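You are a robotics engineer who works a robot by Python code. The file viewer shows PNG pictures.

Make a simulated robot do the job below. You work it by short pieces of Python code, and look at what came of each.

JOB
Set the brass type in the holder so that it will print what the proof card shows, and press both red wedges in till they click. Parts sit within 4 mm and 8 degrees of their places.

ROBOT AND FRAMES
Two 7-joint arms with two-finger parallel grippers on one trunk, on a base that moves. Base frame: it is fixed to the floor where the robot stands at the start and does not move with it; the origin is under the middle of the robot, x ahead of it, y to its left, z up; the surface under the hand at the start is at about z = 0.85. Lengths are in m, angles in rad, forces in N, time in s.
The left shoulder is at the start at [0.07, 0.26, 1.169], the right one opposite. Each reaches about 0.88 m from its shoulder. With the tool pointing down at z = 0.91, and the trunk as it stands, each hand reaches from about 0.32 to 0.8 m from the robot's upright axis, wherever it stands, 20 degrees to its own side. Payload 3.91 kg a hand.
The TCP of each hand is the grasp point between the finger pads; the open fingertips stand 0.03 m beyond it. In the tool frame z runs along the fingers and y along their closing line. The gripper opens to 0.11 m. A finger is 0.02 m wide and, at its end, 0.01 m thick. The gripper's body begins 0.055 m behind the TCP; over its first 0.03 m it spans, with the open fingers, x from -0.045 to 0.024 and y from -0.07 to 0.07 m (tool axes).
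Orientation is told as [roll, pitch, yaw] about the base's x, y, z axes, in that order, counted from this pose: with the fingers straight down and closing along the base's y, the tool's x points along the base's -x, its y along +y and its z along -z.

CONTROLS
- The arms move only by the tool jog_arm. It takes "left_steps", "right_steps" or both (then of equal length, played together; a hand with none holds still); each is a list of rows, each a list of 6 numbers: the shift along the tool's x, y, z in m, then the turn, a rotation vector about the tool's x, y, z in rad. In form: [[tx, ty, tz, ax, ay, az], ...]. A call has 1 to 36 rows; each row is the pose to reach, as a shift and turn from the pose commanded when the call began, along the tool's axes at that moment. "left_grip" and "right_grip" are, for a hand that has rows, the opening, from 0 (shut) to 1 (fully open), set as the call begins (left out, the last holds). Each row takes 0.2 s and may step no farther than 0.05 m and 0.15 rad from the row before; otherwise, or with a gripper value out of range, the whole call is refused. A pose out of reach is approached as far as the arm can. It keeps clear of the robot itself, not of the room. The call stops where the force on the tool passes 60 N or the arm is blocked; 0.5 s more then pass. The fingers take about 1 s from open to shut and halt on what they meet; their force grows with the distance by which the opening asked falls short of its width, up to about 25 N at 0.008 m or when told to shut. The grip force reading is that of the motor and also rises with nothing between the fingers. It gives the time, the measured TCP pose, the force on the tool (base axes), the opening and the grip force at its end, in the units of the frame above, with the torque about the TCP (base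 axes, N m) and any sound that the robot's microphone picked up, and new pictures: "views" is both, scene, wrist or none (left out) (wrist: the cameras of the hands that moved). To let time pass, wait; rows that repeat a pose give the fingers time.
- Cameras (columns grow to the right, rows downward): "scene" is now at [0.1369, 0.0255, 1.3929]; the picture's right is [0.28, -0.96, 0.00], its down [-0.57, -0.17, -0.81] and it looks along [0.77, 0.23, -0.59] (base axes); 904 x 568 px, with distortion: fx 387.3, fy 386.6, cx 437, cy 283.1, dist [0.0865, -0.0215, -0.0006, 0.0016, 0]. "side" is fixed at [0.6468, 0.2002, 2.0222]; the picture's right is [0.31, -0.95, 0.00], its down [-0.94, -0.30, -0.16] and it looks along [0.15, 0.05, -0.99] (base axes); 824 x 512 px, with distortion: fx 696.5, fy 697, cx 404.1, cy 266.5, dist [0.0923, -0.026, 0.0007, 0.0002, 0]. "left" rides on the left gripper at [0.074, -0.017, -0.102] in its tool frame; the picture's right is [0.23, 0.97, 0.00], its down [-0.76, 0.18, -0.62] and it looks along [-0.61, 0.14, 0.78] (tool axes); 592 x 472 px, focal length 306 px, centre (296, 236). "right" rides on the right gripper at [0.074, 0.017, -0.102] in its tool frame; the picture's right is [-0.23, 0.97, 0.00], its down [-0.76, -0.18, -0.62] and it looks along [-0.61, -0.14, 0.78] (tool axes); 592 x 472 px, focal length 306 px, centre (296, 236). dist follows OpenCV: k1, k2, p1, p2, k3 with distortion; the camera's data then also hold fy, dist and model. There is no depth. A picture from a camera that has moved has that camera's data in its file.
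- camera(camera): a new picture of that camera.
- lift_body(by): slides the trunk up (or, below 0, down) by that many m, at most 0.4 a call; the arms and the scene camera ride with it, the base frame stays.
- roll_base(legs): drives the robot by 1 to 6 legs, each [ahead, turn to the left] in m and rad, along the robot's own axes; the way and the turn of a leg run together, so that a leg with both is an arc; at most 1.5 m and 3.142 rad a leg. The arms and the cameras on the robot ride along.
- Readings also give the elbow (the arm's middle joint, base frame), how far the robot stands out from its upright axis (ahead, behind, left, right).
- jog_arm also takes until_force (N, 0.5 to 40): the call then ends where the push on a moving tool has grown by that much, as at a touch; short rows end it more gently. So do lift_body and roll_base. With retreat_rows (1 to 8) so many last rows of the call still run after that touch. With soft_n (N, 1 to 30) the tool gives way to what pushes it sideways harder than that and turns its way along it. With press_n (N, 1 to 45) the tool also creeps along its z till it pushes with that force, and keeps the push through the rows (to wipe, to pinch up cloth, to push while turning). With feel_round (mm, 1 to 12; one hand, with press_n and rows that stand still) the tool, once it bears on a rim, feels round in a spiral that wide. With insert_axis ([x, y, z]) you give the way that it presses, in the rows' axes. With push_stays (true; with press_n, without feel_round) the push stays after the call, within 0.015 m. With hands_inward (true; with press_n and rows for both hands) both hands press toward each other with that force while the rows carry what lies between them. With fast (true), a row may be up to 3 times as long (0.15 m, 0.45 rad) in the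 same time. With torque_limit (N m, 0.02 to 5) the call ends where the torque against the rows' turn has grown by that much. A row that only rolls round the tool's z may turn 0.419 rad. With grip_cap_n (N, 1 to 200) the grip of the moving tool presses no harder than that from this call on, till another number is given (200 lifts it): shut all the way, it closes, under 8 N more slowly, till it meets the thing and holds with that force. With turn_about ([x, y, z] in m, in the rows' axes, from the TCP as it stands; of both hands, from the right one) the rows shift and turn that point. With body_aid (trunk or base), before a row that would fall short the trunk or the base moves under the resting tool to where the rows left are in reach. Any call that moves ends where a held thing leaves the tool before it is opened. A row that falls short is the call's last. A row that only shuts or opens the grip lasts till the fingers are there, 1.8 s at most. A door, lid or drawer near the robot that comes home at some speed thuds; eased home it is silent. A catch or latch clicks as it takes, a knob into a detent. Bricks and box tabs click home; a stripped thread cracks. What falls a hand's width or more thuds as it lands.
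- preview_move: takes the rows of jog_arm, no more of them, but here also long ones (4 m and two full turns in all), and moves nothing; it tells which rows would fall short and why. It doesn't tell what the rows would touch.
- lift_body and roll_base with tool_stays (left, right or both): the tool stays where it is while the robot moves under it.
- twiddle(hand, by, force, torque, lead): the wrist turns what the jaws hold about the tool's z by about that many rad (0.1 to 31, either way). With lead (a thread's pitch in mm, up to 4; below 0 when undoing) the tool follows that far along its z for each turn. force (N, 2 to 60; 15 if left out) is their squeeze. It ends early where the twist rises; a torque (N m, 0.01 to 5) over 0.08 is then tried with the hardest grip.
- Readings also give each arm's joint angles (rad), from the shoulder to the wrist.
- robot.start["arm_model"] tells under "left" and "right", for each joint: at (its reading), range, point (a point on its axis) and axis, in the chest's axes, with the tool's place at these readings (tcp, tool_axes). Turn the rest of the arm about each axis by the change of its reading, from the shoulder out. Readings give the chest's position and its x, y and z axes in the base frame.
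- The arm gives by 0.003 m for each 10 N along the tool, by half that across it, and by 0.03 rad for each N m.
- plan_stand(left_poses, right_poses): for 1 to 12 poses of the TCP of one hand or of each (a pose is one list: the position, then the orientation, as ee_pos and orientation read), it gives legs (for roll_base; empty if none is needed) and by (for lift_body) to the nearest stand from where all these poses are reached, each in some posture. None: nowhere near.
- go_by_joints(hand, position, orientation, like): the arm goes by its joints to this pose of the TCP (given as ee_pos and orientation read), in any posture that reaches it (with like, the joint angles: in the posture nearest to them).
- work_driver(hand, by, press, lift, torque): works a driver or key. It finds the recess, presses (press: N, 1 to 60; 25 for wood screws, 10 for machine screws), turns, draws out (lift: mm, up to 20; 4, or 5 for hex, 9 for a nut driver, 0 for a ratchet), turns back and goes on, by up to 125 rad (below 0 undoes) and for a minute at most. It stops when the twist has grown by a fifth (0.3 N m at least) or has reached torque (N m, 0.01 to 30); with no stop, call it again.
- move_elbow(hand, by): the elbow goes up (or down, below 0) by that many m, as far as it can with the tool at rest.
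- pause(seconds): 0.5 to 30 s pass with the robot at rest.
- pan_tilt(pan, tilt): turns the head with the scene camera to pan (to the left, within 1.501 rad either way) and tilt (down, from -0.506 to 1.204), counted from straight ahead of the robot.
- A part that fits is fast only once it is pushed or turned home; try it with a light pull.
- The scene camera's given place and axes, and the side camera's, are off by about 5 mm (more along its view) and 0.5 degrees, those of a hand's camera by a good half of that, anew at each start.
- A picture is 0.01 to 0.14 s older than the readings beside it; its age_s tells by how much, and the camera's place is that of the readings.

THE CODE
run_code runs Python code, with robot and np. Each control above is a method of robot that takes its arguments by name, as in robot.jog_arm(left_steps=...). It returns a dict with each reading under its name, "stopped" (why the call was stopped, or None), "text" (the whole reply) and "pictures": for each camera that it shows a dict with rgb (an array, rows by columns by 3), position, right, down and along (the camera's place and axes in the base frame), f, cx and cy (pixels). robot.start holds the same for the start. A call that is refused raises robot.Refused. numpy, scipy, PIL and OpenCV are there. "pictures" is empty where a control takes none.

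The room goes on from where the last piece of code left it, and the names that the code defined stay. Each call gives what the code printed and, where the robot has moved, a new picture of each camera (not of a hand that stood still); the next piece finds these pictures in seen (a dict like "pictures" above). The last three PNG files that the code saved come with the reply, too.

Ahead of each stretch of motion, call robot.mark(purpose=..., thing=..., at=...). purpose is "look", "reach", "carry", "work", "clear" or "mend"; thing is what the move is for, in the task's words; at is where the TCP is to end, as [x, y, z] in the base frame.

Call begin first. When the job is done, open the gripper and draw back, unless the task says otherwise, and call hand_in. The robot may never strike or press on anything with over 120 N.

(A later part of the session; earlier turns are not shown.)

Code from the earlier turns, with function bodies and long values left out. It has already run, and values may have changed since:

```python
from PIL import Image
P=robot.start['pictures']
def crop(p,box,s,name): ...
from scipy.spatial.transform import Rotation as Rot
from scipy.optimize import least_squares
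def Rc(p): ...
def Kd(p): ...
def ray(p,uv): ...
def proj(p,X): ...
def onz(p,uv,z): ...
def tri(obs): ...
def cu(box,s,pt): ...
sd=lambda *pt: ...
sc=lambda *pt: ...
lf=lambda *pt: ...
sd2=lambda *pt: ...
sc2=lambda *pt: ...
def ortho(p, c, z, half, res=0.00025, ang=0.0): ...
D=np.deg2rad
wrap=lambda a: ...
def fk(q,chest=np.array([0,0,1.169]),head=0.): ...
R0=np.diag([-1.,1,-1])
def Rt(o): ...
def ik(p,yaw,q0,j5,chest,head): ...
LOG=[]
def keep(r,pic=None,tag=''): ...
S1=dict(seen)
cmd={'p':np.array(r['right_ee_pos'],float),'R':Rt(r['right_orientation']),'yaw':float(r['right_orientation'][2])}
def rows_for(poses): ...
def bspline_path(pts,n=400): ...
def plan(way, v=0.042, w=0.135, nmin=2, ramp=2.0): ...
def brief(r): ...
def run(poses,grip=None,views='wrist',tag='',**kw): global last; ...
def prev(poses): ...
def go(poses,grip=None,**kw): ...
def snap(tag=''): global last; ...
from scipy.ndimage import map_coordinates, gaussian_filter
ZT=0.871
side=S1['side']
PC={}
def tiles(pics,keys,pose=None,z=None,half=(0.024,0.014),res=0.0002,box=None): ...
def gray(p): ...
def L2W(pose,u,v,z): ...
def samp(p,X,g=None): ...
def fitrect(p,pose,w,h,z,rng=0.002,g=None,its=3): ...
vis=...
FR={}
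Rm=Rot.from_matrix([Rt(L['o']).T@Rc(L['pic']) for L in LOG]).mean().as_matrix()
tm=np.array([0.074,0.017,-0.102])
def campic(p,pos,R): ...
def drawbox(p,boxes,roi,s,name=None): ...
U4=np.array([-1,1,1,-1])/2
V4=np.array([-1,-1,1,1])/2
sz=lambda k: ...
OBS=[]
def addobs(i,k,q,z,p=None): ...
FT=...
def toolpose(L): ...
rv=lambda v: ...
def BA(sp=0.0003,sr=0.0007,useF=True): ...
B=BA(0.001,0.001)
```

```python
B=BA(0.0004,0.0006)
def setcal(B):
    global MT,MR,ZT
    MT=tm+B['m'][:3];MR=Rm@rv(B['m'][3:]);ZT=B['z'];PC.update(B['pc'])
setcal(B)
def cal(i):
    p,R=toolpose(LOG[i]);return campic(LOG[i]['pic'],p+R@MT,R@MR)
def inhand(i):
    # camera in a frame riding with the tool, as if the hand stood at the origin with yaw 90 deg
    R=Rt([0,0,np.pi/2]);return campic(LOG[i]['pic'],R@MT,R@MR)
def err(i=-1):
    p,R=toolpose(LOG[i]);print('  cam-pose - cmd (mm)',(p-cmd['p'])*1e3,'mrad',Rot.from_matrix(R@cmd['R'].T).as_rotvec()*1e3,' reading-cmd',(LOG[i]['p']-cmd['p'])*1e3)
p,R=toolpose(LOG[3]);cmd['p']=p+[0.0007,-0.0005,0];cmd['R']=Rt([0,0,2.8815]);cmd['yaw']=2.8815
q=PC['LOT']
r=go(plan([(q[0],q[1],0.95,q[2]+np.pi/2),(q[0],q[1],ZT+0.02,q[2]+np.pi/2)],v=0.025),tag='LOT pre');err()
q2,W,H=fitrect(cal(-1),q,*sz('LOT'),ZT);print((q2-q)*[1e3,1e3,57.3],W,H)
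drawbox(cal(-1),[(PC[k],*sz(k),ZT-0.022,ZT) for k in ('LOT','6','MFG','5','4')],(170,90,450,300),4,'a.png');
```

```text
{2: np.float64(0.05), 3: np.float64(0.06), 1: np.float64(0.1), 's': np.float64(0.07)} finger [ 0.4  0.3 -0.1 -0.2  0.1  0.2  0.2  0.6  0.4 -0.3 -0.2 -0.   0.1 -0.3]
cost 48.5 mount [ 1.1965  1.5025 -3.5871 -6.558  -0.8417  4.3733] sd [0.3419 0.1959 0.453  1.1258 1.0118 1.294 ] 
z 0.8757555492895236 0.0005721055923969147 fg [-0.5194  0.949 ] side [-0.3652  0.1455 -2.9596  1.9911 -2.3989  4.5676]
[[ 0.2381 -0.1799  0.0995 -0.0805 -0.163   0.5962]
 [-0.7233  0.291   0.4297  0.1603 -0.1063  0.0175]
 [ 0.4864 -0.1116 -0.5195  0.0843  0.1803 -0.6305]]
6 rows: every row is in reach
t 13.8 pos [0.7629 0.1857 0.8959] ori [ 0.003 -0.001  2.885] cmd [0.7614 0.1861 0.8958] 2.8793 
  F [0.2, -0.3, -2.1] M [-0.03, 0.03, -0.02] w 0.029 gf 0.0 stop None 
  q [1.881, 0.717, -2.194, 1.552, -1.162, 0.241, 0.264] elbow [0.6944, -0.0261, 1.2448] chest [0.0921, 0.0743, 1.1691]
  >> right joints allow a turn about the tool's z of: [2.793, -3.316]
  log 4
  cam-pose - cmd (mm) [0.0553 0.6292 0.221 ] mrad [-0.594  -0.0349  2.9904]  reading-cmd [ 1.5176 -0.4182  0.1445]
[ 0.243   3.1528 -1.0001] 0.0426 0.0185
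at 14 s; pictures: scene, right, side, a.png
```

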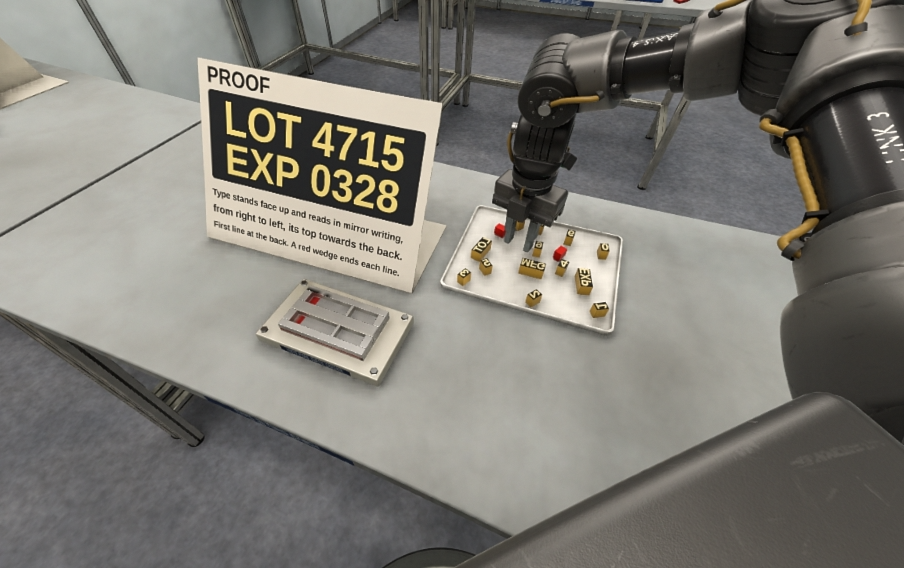

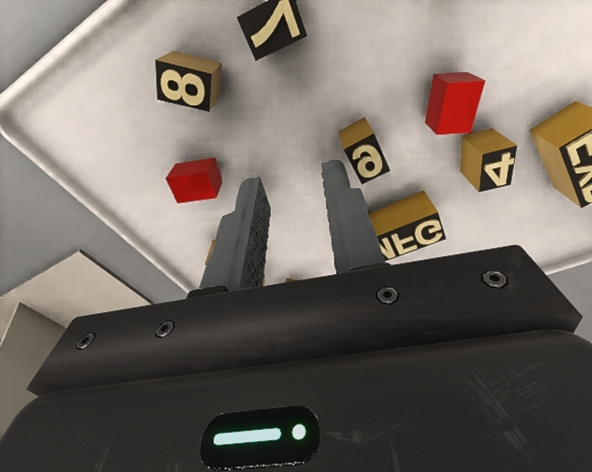

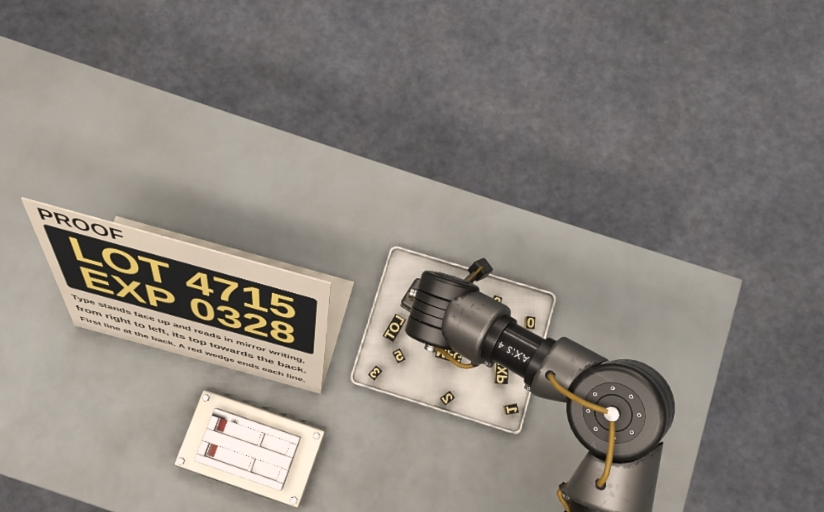

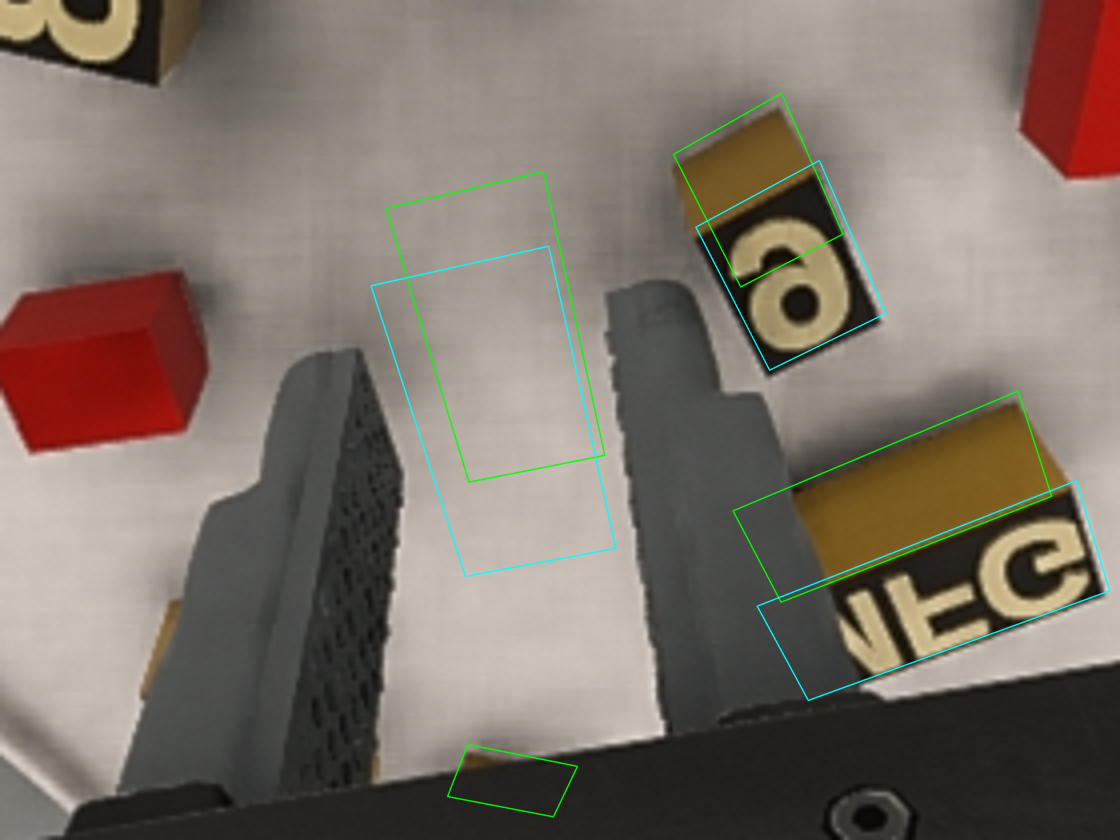

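```python
print(r['text'])
sidecal=lambda p:campic(p,B['C']['s']['position'],Rc(B['C']['s']))
s2=sidecal(seen['side'])
Image.fromarray(np.hstack([ortho(sidecal(side),(0.735,0.19),ZT,(0.11,0.125),0.00035),ortho(s2,(0.735,0.19),ZT,(0.11,0.125),0.00035)])).save('a.png')
crop(seen['scene'],(430,180,640,345),5,'b.png')
X=onz(s2,(394,328),ZT)[0];print(X)
qL,W,H=fitrect(s2,[X[0],X[1],D(75)],*sz('LOT'),ZT);print(qL,np.rad2deg(qL[2]),W,H)
for k in ('5','3','2','1'):
    q2,W,H=fitrect(s2,PC[k],*sz(k),ZT,rng=0.0016);print('side',k,(q2-PC[k])*[1e3,1e3,57.3],W,H)
for k in ('6','4','8'):
    q2,W,H=fitrect(cal(4),PC[k],*sz(k),ZT);print(k,(q2-PC[k])*[1e3,1e3,57.3],W,H)
print(seen['right']['position'],LOG[4]['pic']['position'],np.abs(seen['right']['rgb'].astype(int)-LOG[4]['pic']['rgb']).mean())
```

```text
t: 13.8
left_ee_pos: [0.1621, 0.6714, 1.1445]
left_orientation: [-0.001, -0.001, 0.768]
left_ft_force: [-0.6, -0.4, -0.1]
left_moment: [-0.03, 0.0, 0.01]
left_grip_width: 0.1099
left_grasp_force: 0.0
left_joint angles: [2.545, 0.756, -2.271, 1.834, -1.461, 0.642, 2.44]
left_elbow: [-0.0747, 0.6114, 1.3979]
right_ee_pos: [0.7629, 0.1857, 0.8959]
right_orientation: [0.003, -0.001, 2.885]
right_ft_force: [0.2, -0.3, -2.1]
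right_moment: [-0.03, 0.03, -0.02]
right_grip_width: 0.029
right_grasp_force: 0.0
right_joint angles: [1.881, 0.717, -2.194, 1.552, -1.162, 0.241, 0.264]
right_elbow: [0.6944, -0.0261, 1.2448]
right joints allow a turn about the tool's z of: [2.793, -3.316]
trunk travel left (down, up): [-0.679, 0.261]
robot x, y, heading: [0.0934, 0.0752, 0.766]
stands out: [0.621, 0.284, 0.585, 0.574]
chest position: [0.0921, 0.0743, 1.1691]
chest axes: [[0.7197, 0.6943, -0.0002], [-0.6943, 0.7197, 0.0], [0.0001, 0.0001, 1.0]]
head pan, tilt: [-0.398, 0.852]
[0.7242 0.2462 0.8758]
[0.7255 0.2466 1.3491] 77.30000000000001 0.04305 0.020299999999999995
side 5 [-0.0171 -0.0532 -0.1   ] 0.014499999999999996 0.020599999999999997
side 3 [ 0.1933 -0.0572  0.15  ] 0.014349999999999995 0.020299999999999995
side 2 [ 0.0023  0.0901 -0.1   ] 0.014549999999999997 0.020599999999999997
side 1 [-0.1064 -0.1169  0.25  ] 0.014599999999999997 0.020499999999999994
6 [-0.9802  0.6837  0.1   ] 0.013799999999999998 0.019799999999999995
4 [-0.9539  0.6866  0.4   ] 0.013899999999999997 0.019799999999999995
8 [-0.9551  0.8068 -0.25  ] 0.013899999999999997 0.019899999999999998
[0.8286 0.1514 0.998 ] [0.8286 0.1514 0.998 ] 6.999923652466025
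at 14 s; pictures: a.png, b.png
```

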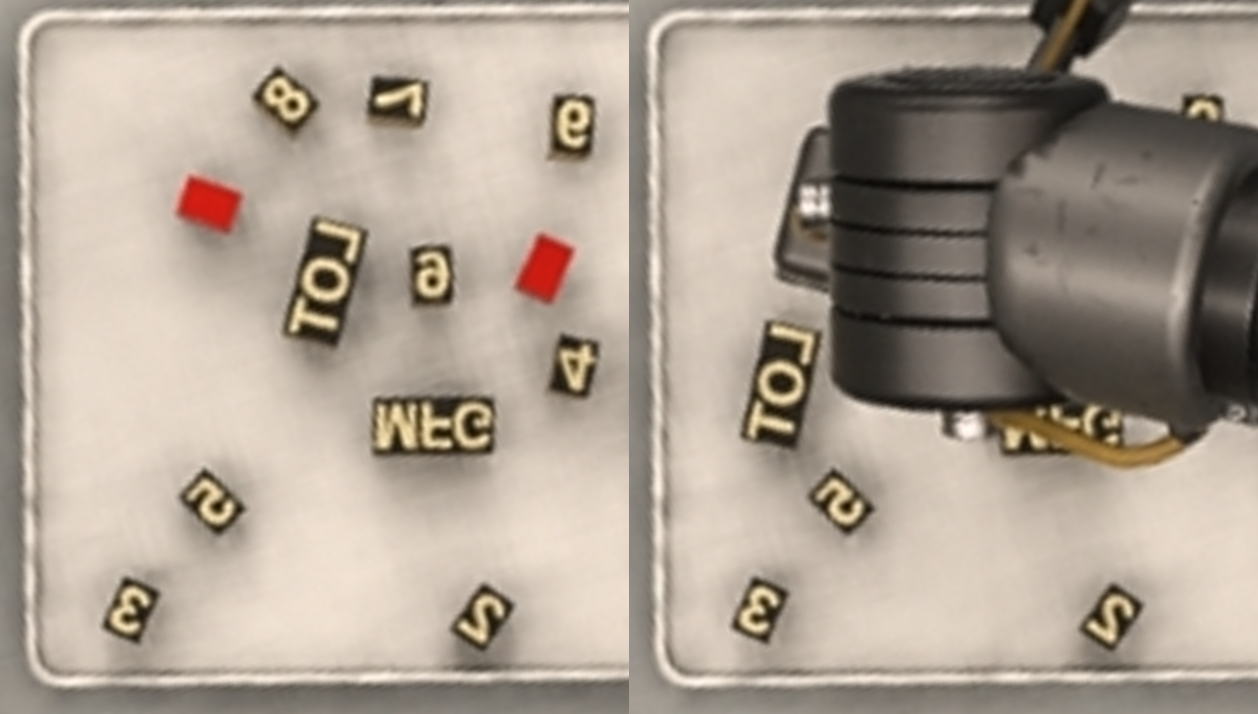

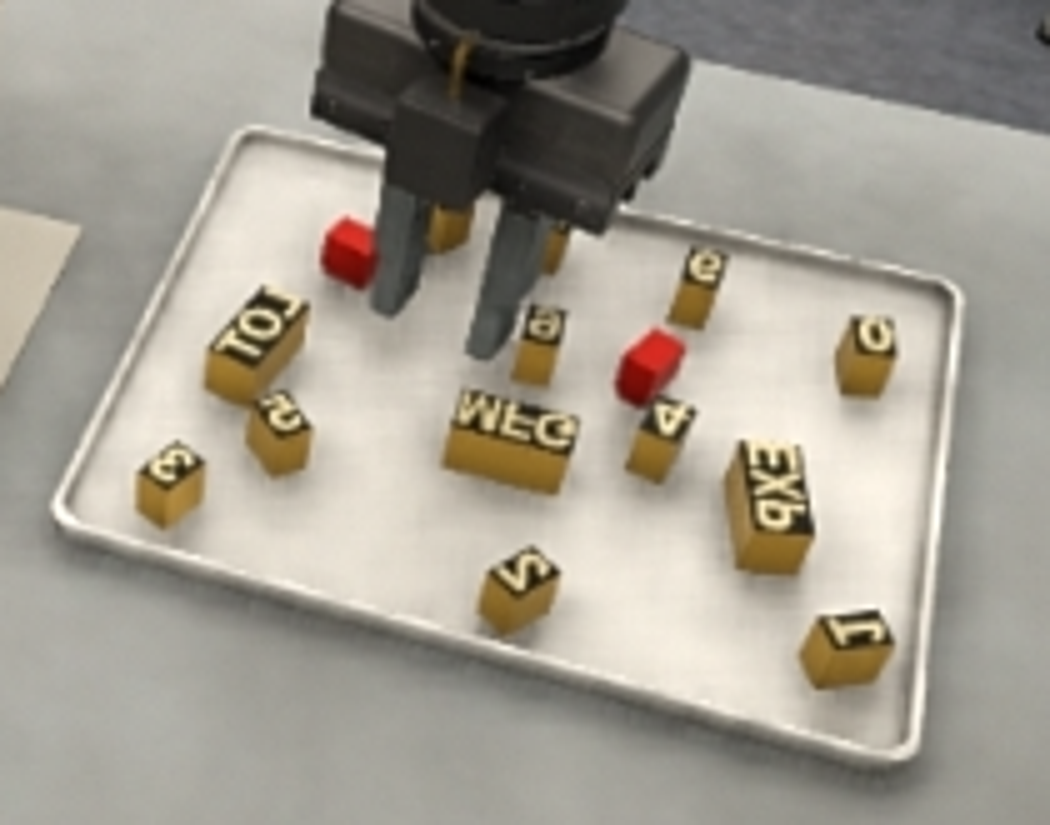

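```python
print('card edge',onz(s2,(321,393),0.853),onz(s2,(331,282),1.11))
for k in ('6','4','8'):
    q2,W,H=fitrect(cal(4),PC[k],*sz(k),ZT);addobs(4,k,q2,ZT,cal(4))
PCnow=dict(PC);PCnow['LOT']=qL
y1=qL[2]+np.pi/2
robot.mark(purpose="mend",thing="LOT type (moved in the tray)",at=[float(qL[0]),float(qL[1]),0.896])
c=cmd['p']
pl=plan([(c[0],c[1],0.935,cmd['yaw']),(qL[0],qL[1],0.94,y1),(qL[0],qL[1],0.915,y1),(qL[0],qL[1],ZT+0.02,y1)],v=0.02)
pl=plan([(c[0],c[1],0.905,cmd['yaw']),(c[0],c[1],0.935,cmd['yaw']),(qL[0],qL[1],0.935,y1),(qL[0],qL[1],0.905,y1),(qL[0],qL[1],ZT+0.02,y1)],v=0.018)
for p,y in pl:print(p)
r=go(pl,tag='LOT pre2');err()
q2,W,H=fitrect(cal(-1),qL,*sz('LOT'),ZT);print((q2-qL)*[1e3,1e3,57.3],W,H)
drawbox(cal(-1),[(PCnow[k],*sz(k),ZT-0.022,ZT) for k in ('LOT','5')],(170,90,450,300),4,'a.png');
```

```text
card edge [[0.5884 0.3288 0.853 ]] [[0.7407 0.3344 1.11  ]]
[0.7614 0.1861 0.8999]
[0.7614 0.1861 0.9123]
[0.7596 0.1891 0.9279]
[0.7519 0.2022 0.9339]
[0.7434 0.2164 0.935 ]
[0.735  0.2306 0.9339]
[0.7272 0.2437 0.9279]
[0.7255 0.2466 0.9123]
[0.7255 0.2466 0.8999]
[0.7255 0.2466 0.8958]
10 rows: every row is in reach
t 16.0 pos [0.7261 0.2461 0.8977] ori [0.002 0.002 2.915] cmd [0.7255 0.2466 0.8958] 2.9199 
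  F [-0.1, 0.2, -0.8] M [-0.01, 0.03, -0.01] w 0.029 gf 0.0 stop None 
  q [1.852, 0.578, -2.143, 1.538, -1.162, 0.246, 0.365] elbow [0.6862, 0.027, 1.2442] chest [0.092, 0.0744, 1.1687]
  >> right joints allow a turn about the tool's z of: [2.618, -3.491]
  log 5
  cam-pose - cmd (mm) [-0.0255  0.697   0.3982] mrad [-1.6766 -2.7998 -3.3721]  reading-cmd [ 0.6299 -0.5147  1.9445]
[ 0.0843 -0.1978  0.25  ] 0.04145 0.0197
at 16 s; pictures: scene, right, side, a.png
```

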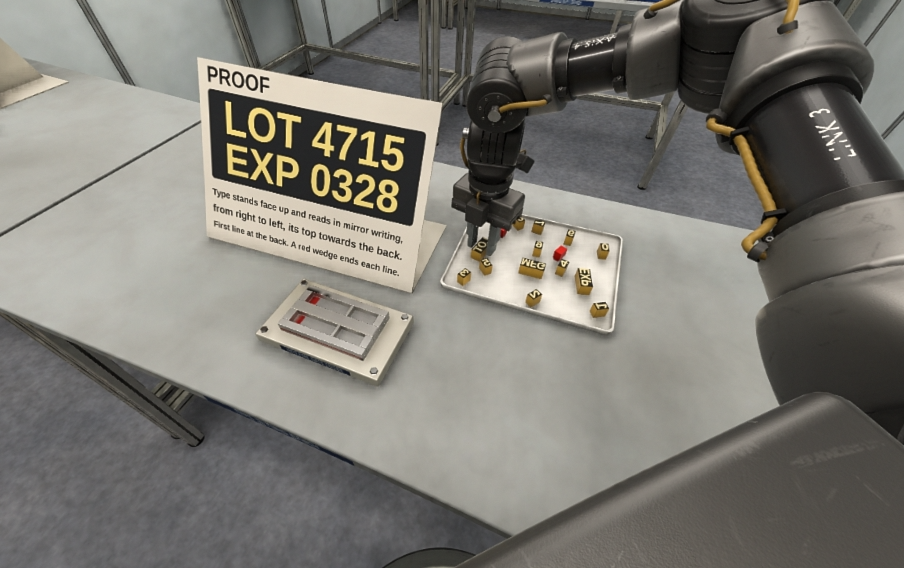

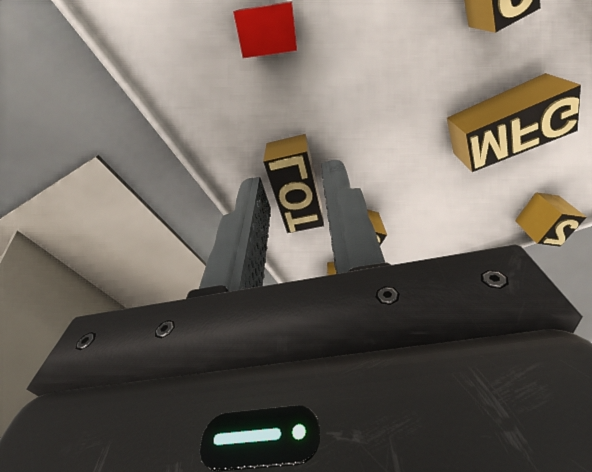

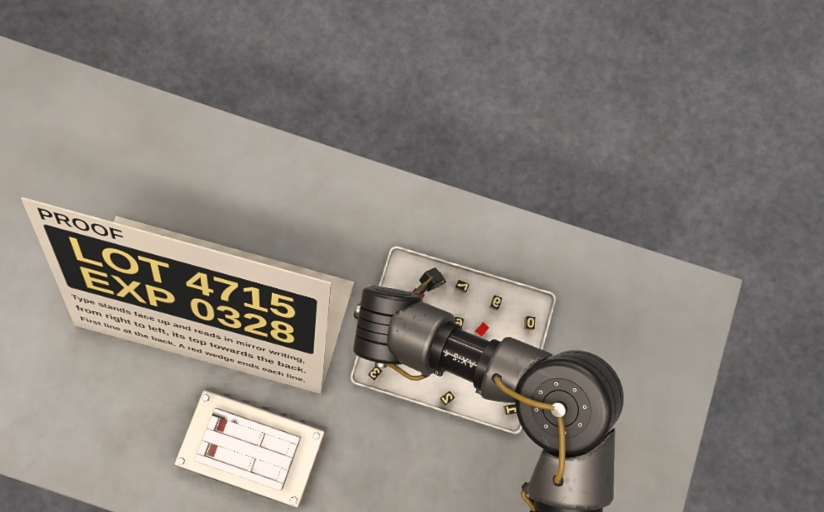

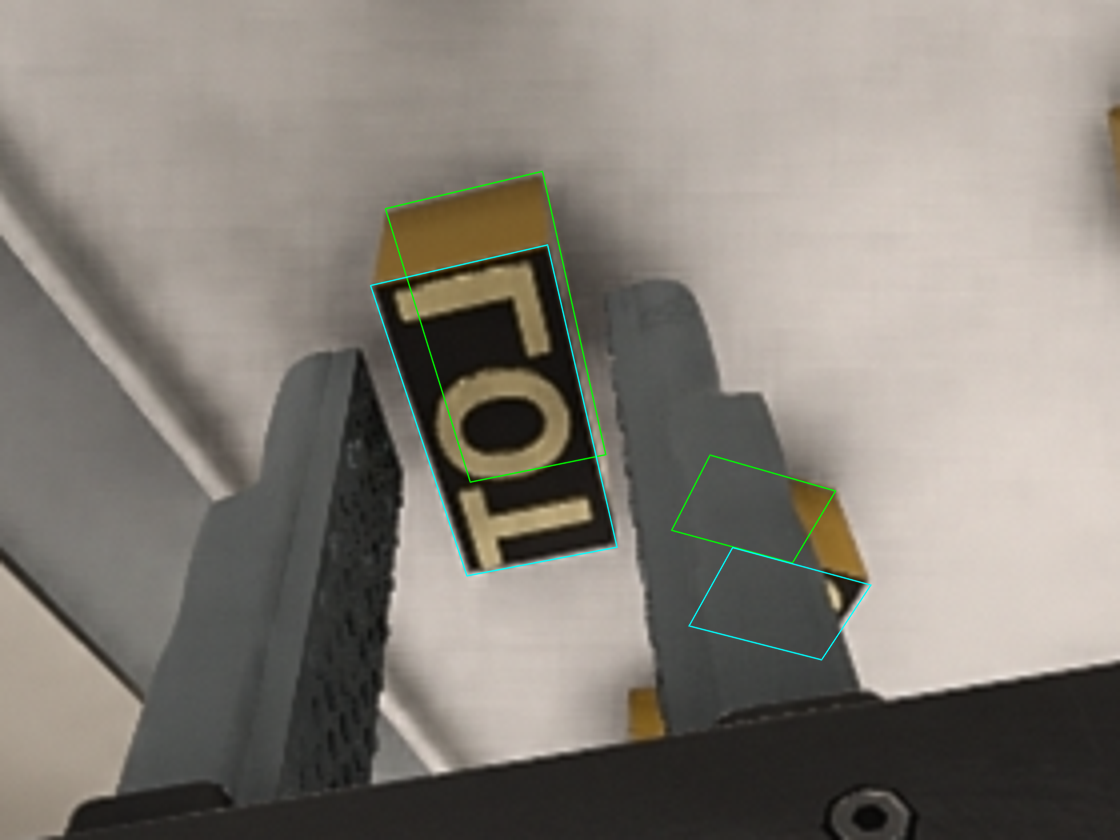

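```python
def o2uv(p,c,z,half,res,px):
    px=np.array(px,float).reshape(-1,2)
    return proj(p,np.c_[c[0]+half[1]-px[:,1]*res,c[1]+half[0]-px[:,0]*res,np.full(len(px),z)])
ua=o2uv(side,(0.472,0.403),0.889,(0.11,0.075),0.0002,[(744.5,268),(740,468),(250,258)])
ub=o2uv(LOG[1]['pic'],(0.472,0.403),0.889,(0.085,0.06),0.00025,[(1172.5-680,644-480),(1170.5-680,801-480),(788-680,641-480)])
for a,b in zip(ua,ub):print(tri([(sidecal(side),a),(cal(1),b)]))
X=onz(sidecal(side),ua,0.891);print(X)
robot.mark(purpose="reach",thing="LOT type",at=list(map(float,cmd['p'])))
r=run([(cmd['p'],cmd['yaw'])],grip=0.011,tag='LOT grip')
print(fitrect(inhand(-1),[0,0,0],*sz('LOT'),-0.021))
assert 0.015<r['right_grip_width']<0.022
yh=D(90-0.8);c=cmd['p'];y0=cmd['yaw'];h=X[0]
robot.mark(purpose="carry",thing="LOT type",at=[float(h[0]),float(h[1]),0.926])
pl=plan([(c[0],c[1],0.92,y0),(c[0],c[1]-0.005,0.965,y0),(0.53,0.22,0.975,yh+0.3),(h[0],h[1],0.97,yh),(h[0],h[1],0.945,yh)],v=0.038)
r=go(pl,tag='LOT hover');err()
print(fitrect(inhand(-1),[0,0,0],*sz('LOT'),-0.021))
crop(LOG[-1]['pic'],(150,50,450,310),4,'a.png')
Image.fromarray(ortho(cal(-1),(0.472,0.403),0.891,(0.11,0.075),0.0002)).save('b.png')
```

```text
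(array([0.4945, 0.3693, 0.885 ]), [array([-0.1,  0. ]), array([-0.1, -0. ])])
(array([0.4545, 0.3702, 0.8844]), [array([ 0., -0.]), array([0., 0.])])
(array([0.4966, 0.4689, 0.883 ]), [array([-0.1,  0. ]), array([-0.1, -0. ])])
[[0.4954 0.3682 0.891 ]
 [0.4556 0.3693 0.891 ]
 [0.4977 0.4668 0.891 ]]
t 16.8 pos [0.7262 0.2463 0.8977] ori [0.    0.002 2.917] cmd [0.7255 0.2466 0.8958] 2.9199 
  F [1.0, -0.3, 0.0] M [0.02, 0.01, 0.02] w 0.0197 gf 21.3 stop None 
  q [1.852, 0.578, -2.143, 1.538, -1.162, 0.246, 0.365] elbow [0.6862, 0.027, 1.2442] chest [0.0921, 0.0743, 1.1687]
  >> right_mean force: [-0.04, -0.23, 0.25]
  >> right joints allow a turn about the tool's z of: [2.618, -3.491]
  log 6
(array([-0.    ,  0.0003,  0.    ]), np.float64(0.042), np.float64(0.019899999999999998))
15 rows: every row is in reach
t 20.3 pos [0.4972 0.3685 0.944 ] ori [-0.005  0.001  1.559] cmd [0.4954 0.3682 0.945 ] 1.5568 
  F [-0.3, -0.4, -1.8] M [0.01, 0.02, 0.0] w 0.0194 gf 21.5 stop None 
  q [1.897, 0.147, -1.927, 1.763, -1.216, 0.258, 2.382] elbow [0.6024, 0.1685, 1.2813] chest [0.0933, 0.0731, 1.1693]
  >> right joints allow a turn about the tool's z of: [0.698, -5.585]
  log 7
  cam-pose - cmd (mm) [ 0.2718  2.346  -0.1234] mrad [-1.793  -5.9394  1.0449]  reading-cmd [ 1.8114  0.2543 -1.    ]
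(array([-0.    ,  0.0003,  0.0035]), np.float64(0.042), np.float64(0.019999999999999993))
at 20 s; pictures: scene, right, side, a.png, b.png
```

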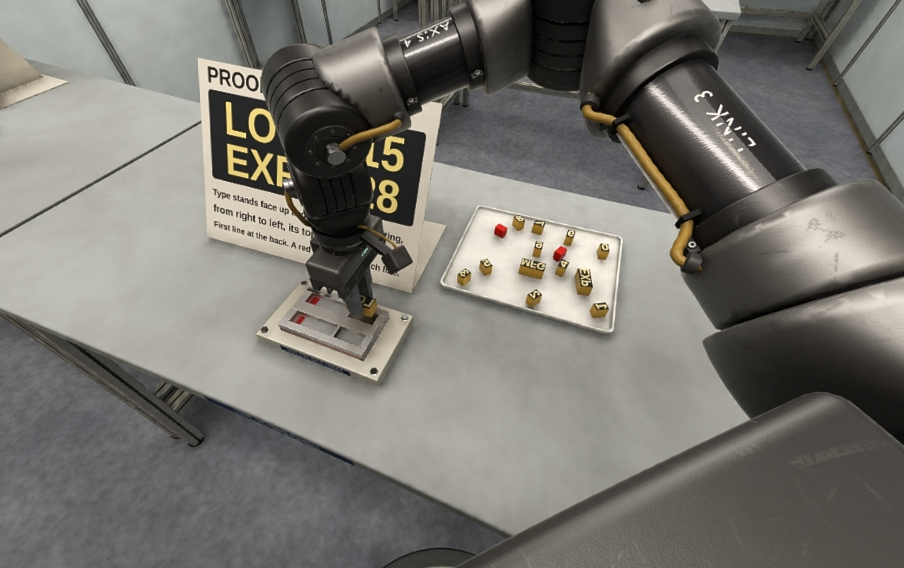

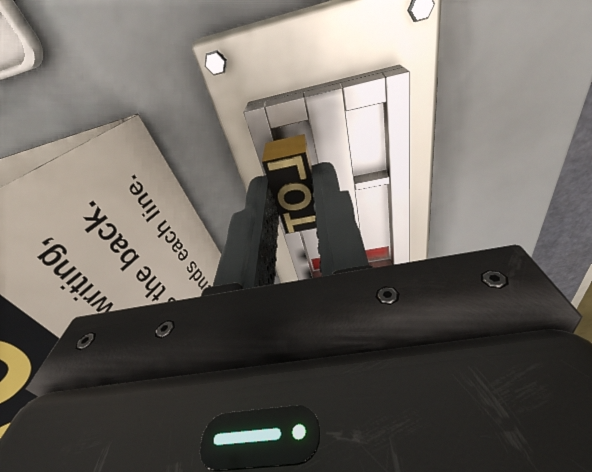

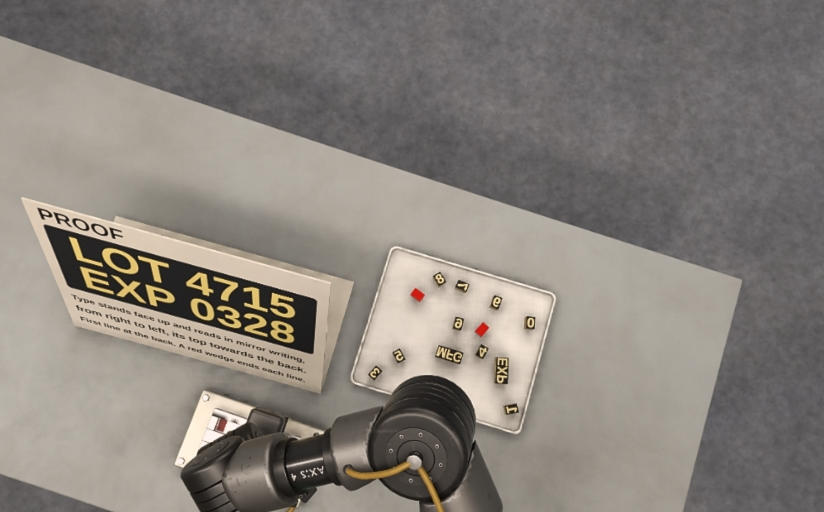

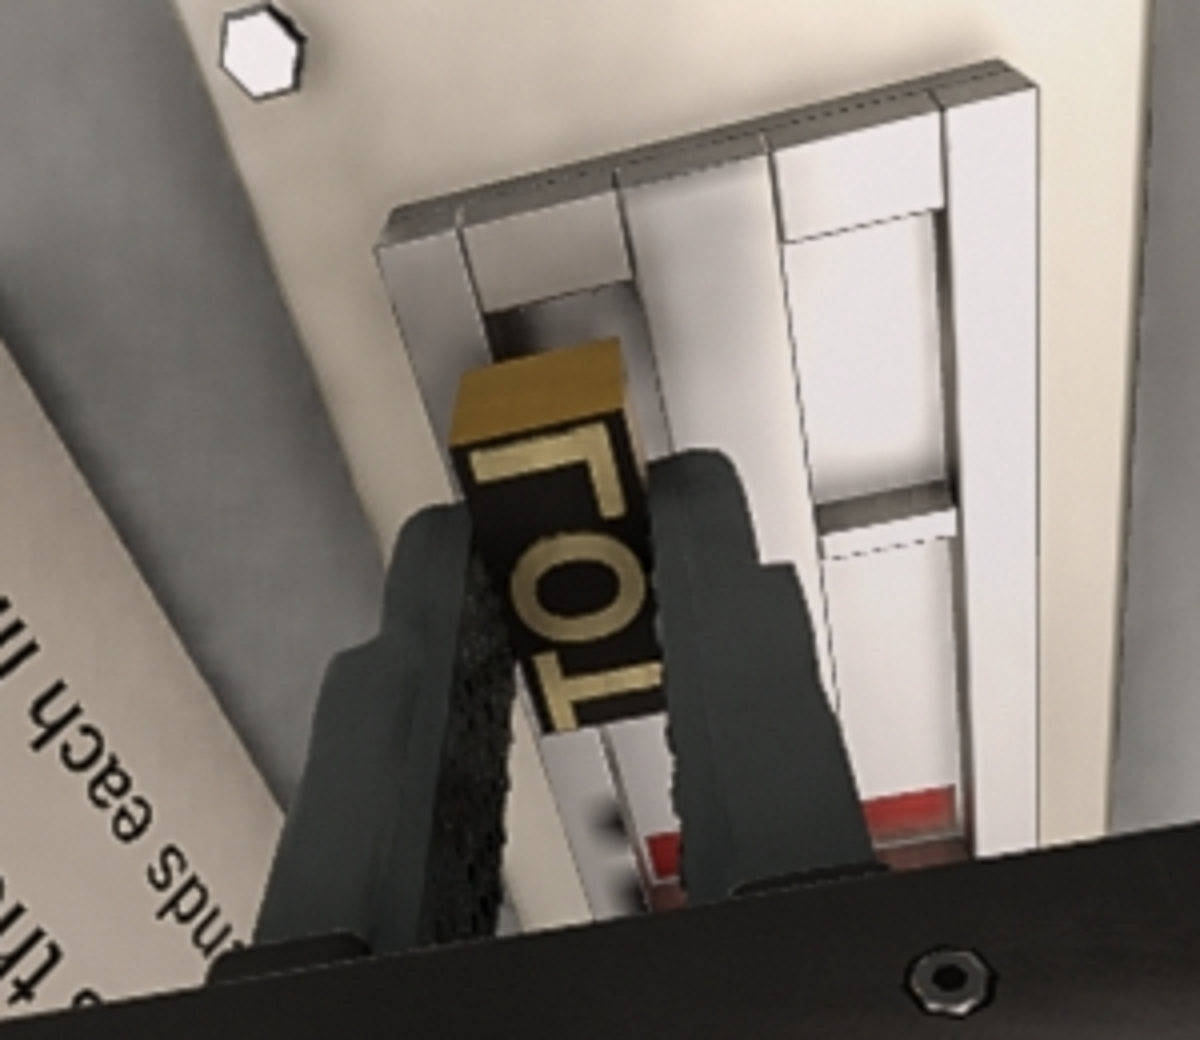

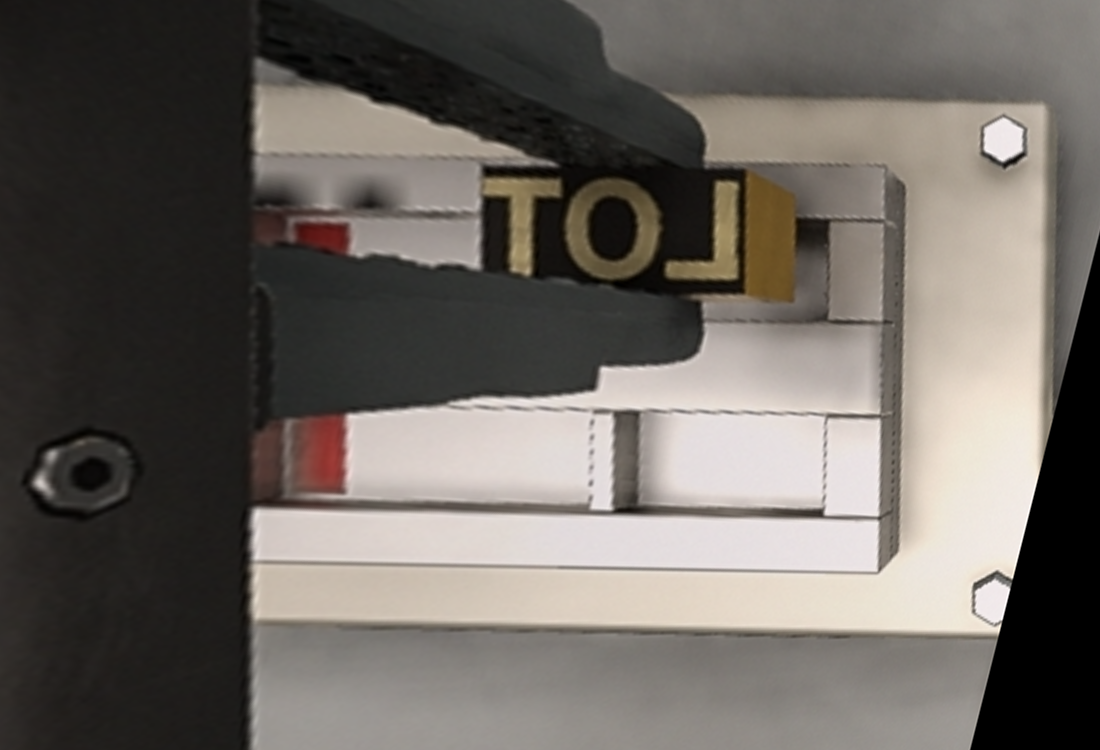

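```python
HD=dict(s=0.0104,o=0.0415,ur=0.0113,d1=-0.043,d2=-0.048,ul=-0.120,h=0.02)
def hlines(d):
    h,s=d['h'],d['s']
    L=[('v',v,(-0.125,0.009)) for v in (h+s,h-s,-h+s,-h-s,d['o'],-d['o'])]
    L+=[('u',d['ur'],(-0.039,0.039))]
    for c in (h,-h):
        L+=[('u',u,(c-0.008,c+0.008)) for u in (0,d['d1'],d['d2'],d['ul'])]
    return L
def H2W(hp,u,v):
    # hp: x,y,z,yaw,rx,ry
    R=rv([hp[4],hp[5],0])@rv([0,0,hp[3]])
    u,v=np.broadcast_arrays(np.asarray(u,float),np.asarray(v,float))
    return np.stack([v,-u,np.zeros_like(u)],-1)@R.T+hp[:3]
def W2H(p,hp,uv):
    R=rv([hp[4],hp[5],0])@rv([0,0,hp[3]]);o=(p['position']-hp[:3])@R;v=ray(p,uv)@R
    X=o+v*(-o[2]/v[:,2])[:,None];return np.c_[-X[:,1],X[:,0]]
def ridges(p,hp,rng,lev=95):
    out=[];d=np.arange(-rng-0.0012,rng+0.0012,0.00005);m=22
    for li,(ax,c,(a,b)) in enumerate(hlines(HD)):
        for t0 in np.arange(a,b-0.0039,0.004):
            N,T=np.meshgrid(c+d,np.linspace(t0,t0+0.004,16))
            X=H2W(hp,T,N) if ax=='v' else H2W(hp,N,T)
            uv=proj(p,X.reshape(-1,3))
            if uv.min()<1 or uv[:,0].max()>p['rgb'].shape[1]-2 or uv[:,1].max()>p['rgb'].shape[0]-2: continue
            I=gaussian_filter(samp(p,X).mean(0),4)
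            l,c0,r_=I[:-2*m],I[m:-m],I[2*m:]
            S=np.minimum(l,r_)-c0;i=S.argmax()
            if S[i]>8 and min(l[i],r_[i])>lev and abs(l[i]-r_[i])<1.2*S[i] and 0<i<len(S)-1:
                j=i+m-6+I[i+m-6:i+m+7].argmin()
                out.append((li,proj(p,X[:,j].mean(0))[0]))
    return out
def fitholder(p,hp,free=False,tilt=0.004,rngs=(0.003,0.001,0.0006),t0=(0,0)):
    hp=np.array(hp,float);keys=['s','o','ur','d1','d2']
    for rng in rngs:
        O=ridges(p,hp,rng);li=np.array([a for a,b in O]);uv=np.array([b for a,b in O])
        def f(x):
            d=dict(HD)
            if free:d.update({k:HD[k]+x[6+j] for j,k in enumerate(keys)})
            L=hlines(d);Q=W2H(p,x[:6],uv)
            e=np.array([Q[n,1 if L[l][0]=='v' else 0]-L[l][1] for n,l in enumerate(li)])
            return np.r_[e/0.0001,(x[4:6]-t0)/tilt,x[6:]/0.001,(x[2]-hp[2])/0.005]
        R=least_squares(f,np.r_[hp,np.zeros(5 if free else 0)],loss='cauchy' if rng<0.002 else 'soft_l1',x_scale=1e-3);hp=R.x[:6]
    e=R.fun[:len(li)]*.1
    print('  holder',hp*1e3,'n',len(li),'mad',np.median(abs(e)).round(3),{int(l):(int((li==l).sum()),float(np.median(e[li==l]).round(2))) for l in set(li)})
    if free:print({k:round(HD[k]+R.x[6+j],5) for j,k in enumerate(keys)})
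    return hp
hw=fitholder(cal(7),[0.4735,0.348,0.888,D(-0.9),0,0],free=True)
hh=fitholder(inhand(7),[-0.022,-0.0225,-0.057,0,0,0],free=True,tilt=0.02)
hs=fitholder(sidecal(side),[0.474,0.348,0.887,D(-0.9),0,0],free=True,tilt=0.0005)
h1=fitholder(cal(1),[0.474,0.348,0.887,D(-0.9),0,0],free=True,tilt=0.0005)
# profiles in the side view for the scale
u=np.arange(-0.14,0.02,0.0001);v=np.arange(-0.05,0.05,0.0001);hs[2]=0.887;hs[:2]=[0.474,0.348]
from scipy.signal import find_peaks
U,V=np.meshgrid(u,np.r_[np.linspace(.012,.028,20),-np.linspace(.012,.028,20)]);I=gaussian_filter(samp(sidecal(side),H2W(hs,U,V)).mean(0),3);print(u[find_peaks(-I,prominence=6)[0]])
V,U=np.meshgrid(v,np.linspace(-0.09,0.008,100));I=gaussian_filter(samp(sidecal(side),H2W(hs,U,V)).mean(0),3);print(v[find_peaks(-I,prominence=6)[0]])
```

```text
holder [473.3144 349.7568 884.5748 -18.5755  -1.9254   0.4686] n 61 mad 0.041 {0: (7, -0.02), 1: (2, 0.03), 2: (18, 0.0), 3: (26, -0.01), 11: (4, 0.0), 13: (4, 0.01)}
{'s': np.float64(0.01037), 'o': np.float64(0.0415), 'ur': np.float64(0.0113), 'd1': np.float64(-0.043), 'd2': np.float64(-0.04865)}
  holder [-22.3872 -21.1743 -59.4984  -4.6633  -8.7044  -2.0499] n 61 mad 0.03 {0: (8, 0.01), 1: (2, -0.04), 2: (18, -0.01), 3: (26, -0.01), 11: (4, 0.0), 13: (3, 0.01)}
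{'s': np.float64(0.01039), 'o': np.float64(0.0415), 'ur': np.float64(0.0113), 'd1': np.float64(-0.043), 'd2': np.float64(-0.04875)}
  holder [473.7604 347.8385 883.1271 -19.3875  -0.0375   0.0677] n 109 mad 0.086 {0: (15, 0.19), 1: (27, 0.01), 2: (14, -0.05), 3: (32, -0.03), 7: (2, -0.17), 8: (4, 0.02), 10: (3, 0.11), 11: (2, -0.58), 12: (4, -0.06), 13: (2, -0.01), 14: (4, -0.02)}
{'s': np.float64(0.01026), 'o': np.float64(0.0415), 'ur': np.float64(0.0113), 'd1': np.float64(-0.04316), 'd2': np.float64(-0.04842)}
  holder [474.085  349.2066 881.4668 -16.4882  -0.0105   0.0389] n 64 mad 0.051 {0: (20, -0.01), 1: (1, 0.23), 2: (30, -0.01), 3: (4, -0.03), 7: (2, 0.04), 9: (2, 0.05), 11: (3, -0.02), 13: (2, -0.22)}
{'s': np.float64(0.00999), 'o': np.float64(0.0415), 'ur': np.float64(0.0113), 'd1': np.float64(-0.043), 'd2': np.float64(-0.04819)}
[-0.1319 -0.1188 -0.1131 -0.0477 -0.0424  0.0001  0.0129]
[-0.0419 -0.0298 -0.0094  0.0101  0.0307  0.0431]
at 20 s; pictures: none, as the robot has not moved
```

```python
def prof(p,hp,ax,c,span):
    d=np.arange(-0.003,0.003,0.00005);N,T=np.meshgrid(c+d,np.linspace(*span,80))
    I=gaussian_filter(samp(p,H2W(hp,T,N) if ax=='v' else H2W(hp,N,T)).mean(0),2)
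    pk=find_peaks(-I,prominence=4)[0];print(ax,c,span,np.round((c+d[pk])*1e3,2),np.round(I[::6]).astype(int))
for c,sp in [(0.0415,(-0.01,0.008)),(-0.0415,(-0.04,0.008)),(-0.0415,(-0.11,-0.06)),(0.0304,(0.001,0.01)),(0.0096,(0.001,0.01)),(-0.0096,(0.001,0.01)),(-0.0304,(0.001,0.01)),(-0.0304,(-0.04,-0.005)),(-0.0096,(-0.04,-0.005))]: prof(cal(7),hw,'v',c,sp)
for c,sp in [(0.0113,(-0.04,-0.01)),(0.0113,(0.01,0.04)),(0,(0.012,0.028)),(0,(-0.028,-0.012)),(-0.043,(-0.028,-0.012)),(-0.048,(-0.028,-0.012))]: prof(cal(7),hw,'u',c,sp)
Image.fromarray(ortho(cal(7),H2W(hw,-0.025,0),hw[2],(0.045,0.047),0.0001,hw[3])).save('a.png')
crop(LOG[7]['pic'],(250,120,325,180),14,'b.png')
```

```text
v 0.0415 (-0.01, 0.008) [42.05] [113 113 113 114 114 114 114 114 115 115 114 111 110 116 130 140 142 142 142 142]
v -0.0415 (-0.04, 0.008) [-42.5] [221 221 222 223 221 209 171 161 200 222 227 227 227 227 227 227 227 227 227 227]
v -0.0415 (-0.11, -0.06) [-42.6] [196 197 198 198 195 176 152 161 193 213 215 216 216 215 215 215 215 216 216 216]
v 0.0304 (0.001, 0.01) [30.8] [133 133 133 133 132 132 133 134 132 123 104  86  90 117 134 134 131 130 129 129]
v 0.0096 (0.001, 0.01) [9.6] [152 150 148 147 146 146 145 137 117  89  75  90 123 143 144 141 139 139 139 138]
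v -0.0096 (0.001, 0.01) [-9.95] [219 218 218 218 218 217 202 167 122 102 131 184 215 217 213 210 208 206 204 203]
v -0.0304 (0.001, 0.01) [-31.05] [230 230 230 230 227 214 182 137 122 157 206 227 231 231 230 230 230 230 230 230]
v -0.0304 (-0.04, -0.005) [-30.35] [226 226 226 226 222 208 177 135 104  90  86  87  96 120 156 180 185 185 187 190]
v -0.0096 (-0.04, -0.005) [-9.65] [210 210 209 209 209 209 209 207 196 171 157 182 211 222 223 222 220 219 218 216]
u 0.0113 (-0.04, -0.01) [] [222 222 223 223 223 223 224 225 225 220 195 150 120 115 116 116 116 114 111 103]
u 0.0113 (0.01, 0.04) [] [139 139 141 142 143 143 144 146 148 147 130 108  97  95  95  95  94  93  91  88]
u 0 (0.012, 0.028) [] [ 77  77  78  78  78  79  80  80  79  77  83 102 118 123 123 122 123 124 125 126]
u 0 (-0.028, -0.012) [0.] [226 226 226 226 226 227 227 226 218 195 176 195 219 227 228 227 227 227 227 227]
u -0.043 (-0.028, -0.012) [] [223 223 223 222 218 202 171 136 113 104 101 101 101 100  98  96  94  92  90  87]
u -0.048 (-0.028, -0.012) [-48.65] [218 218 219 219 218 215 206 193 187 198 213 220 222 223 223 222 223 223 223 223]
at 20 s; pictures: a.png, b.png
```

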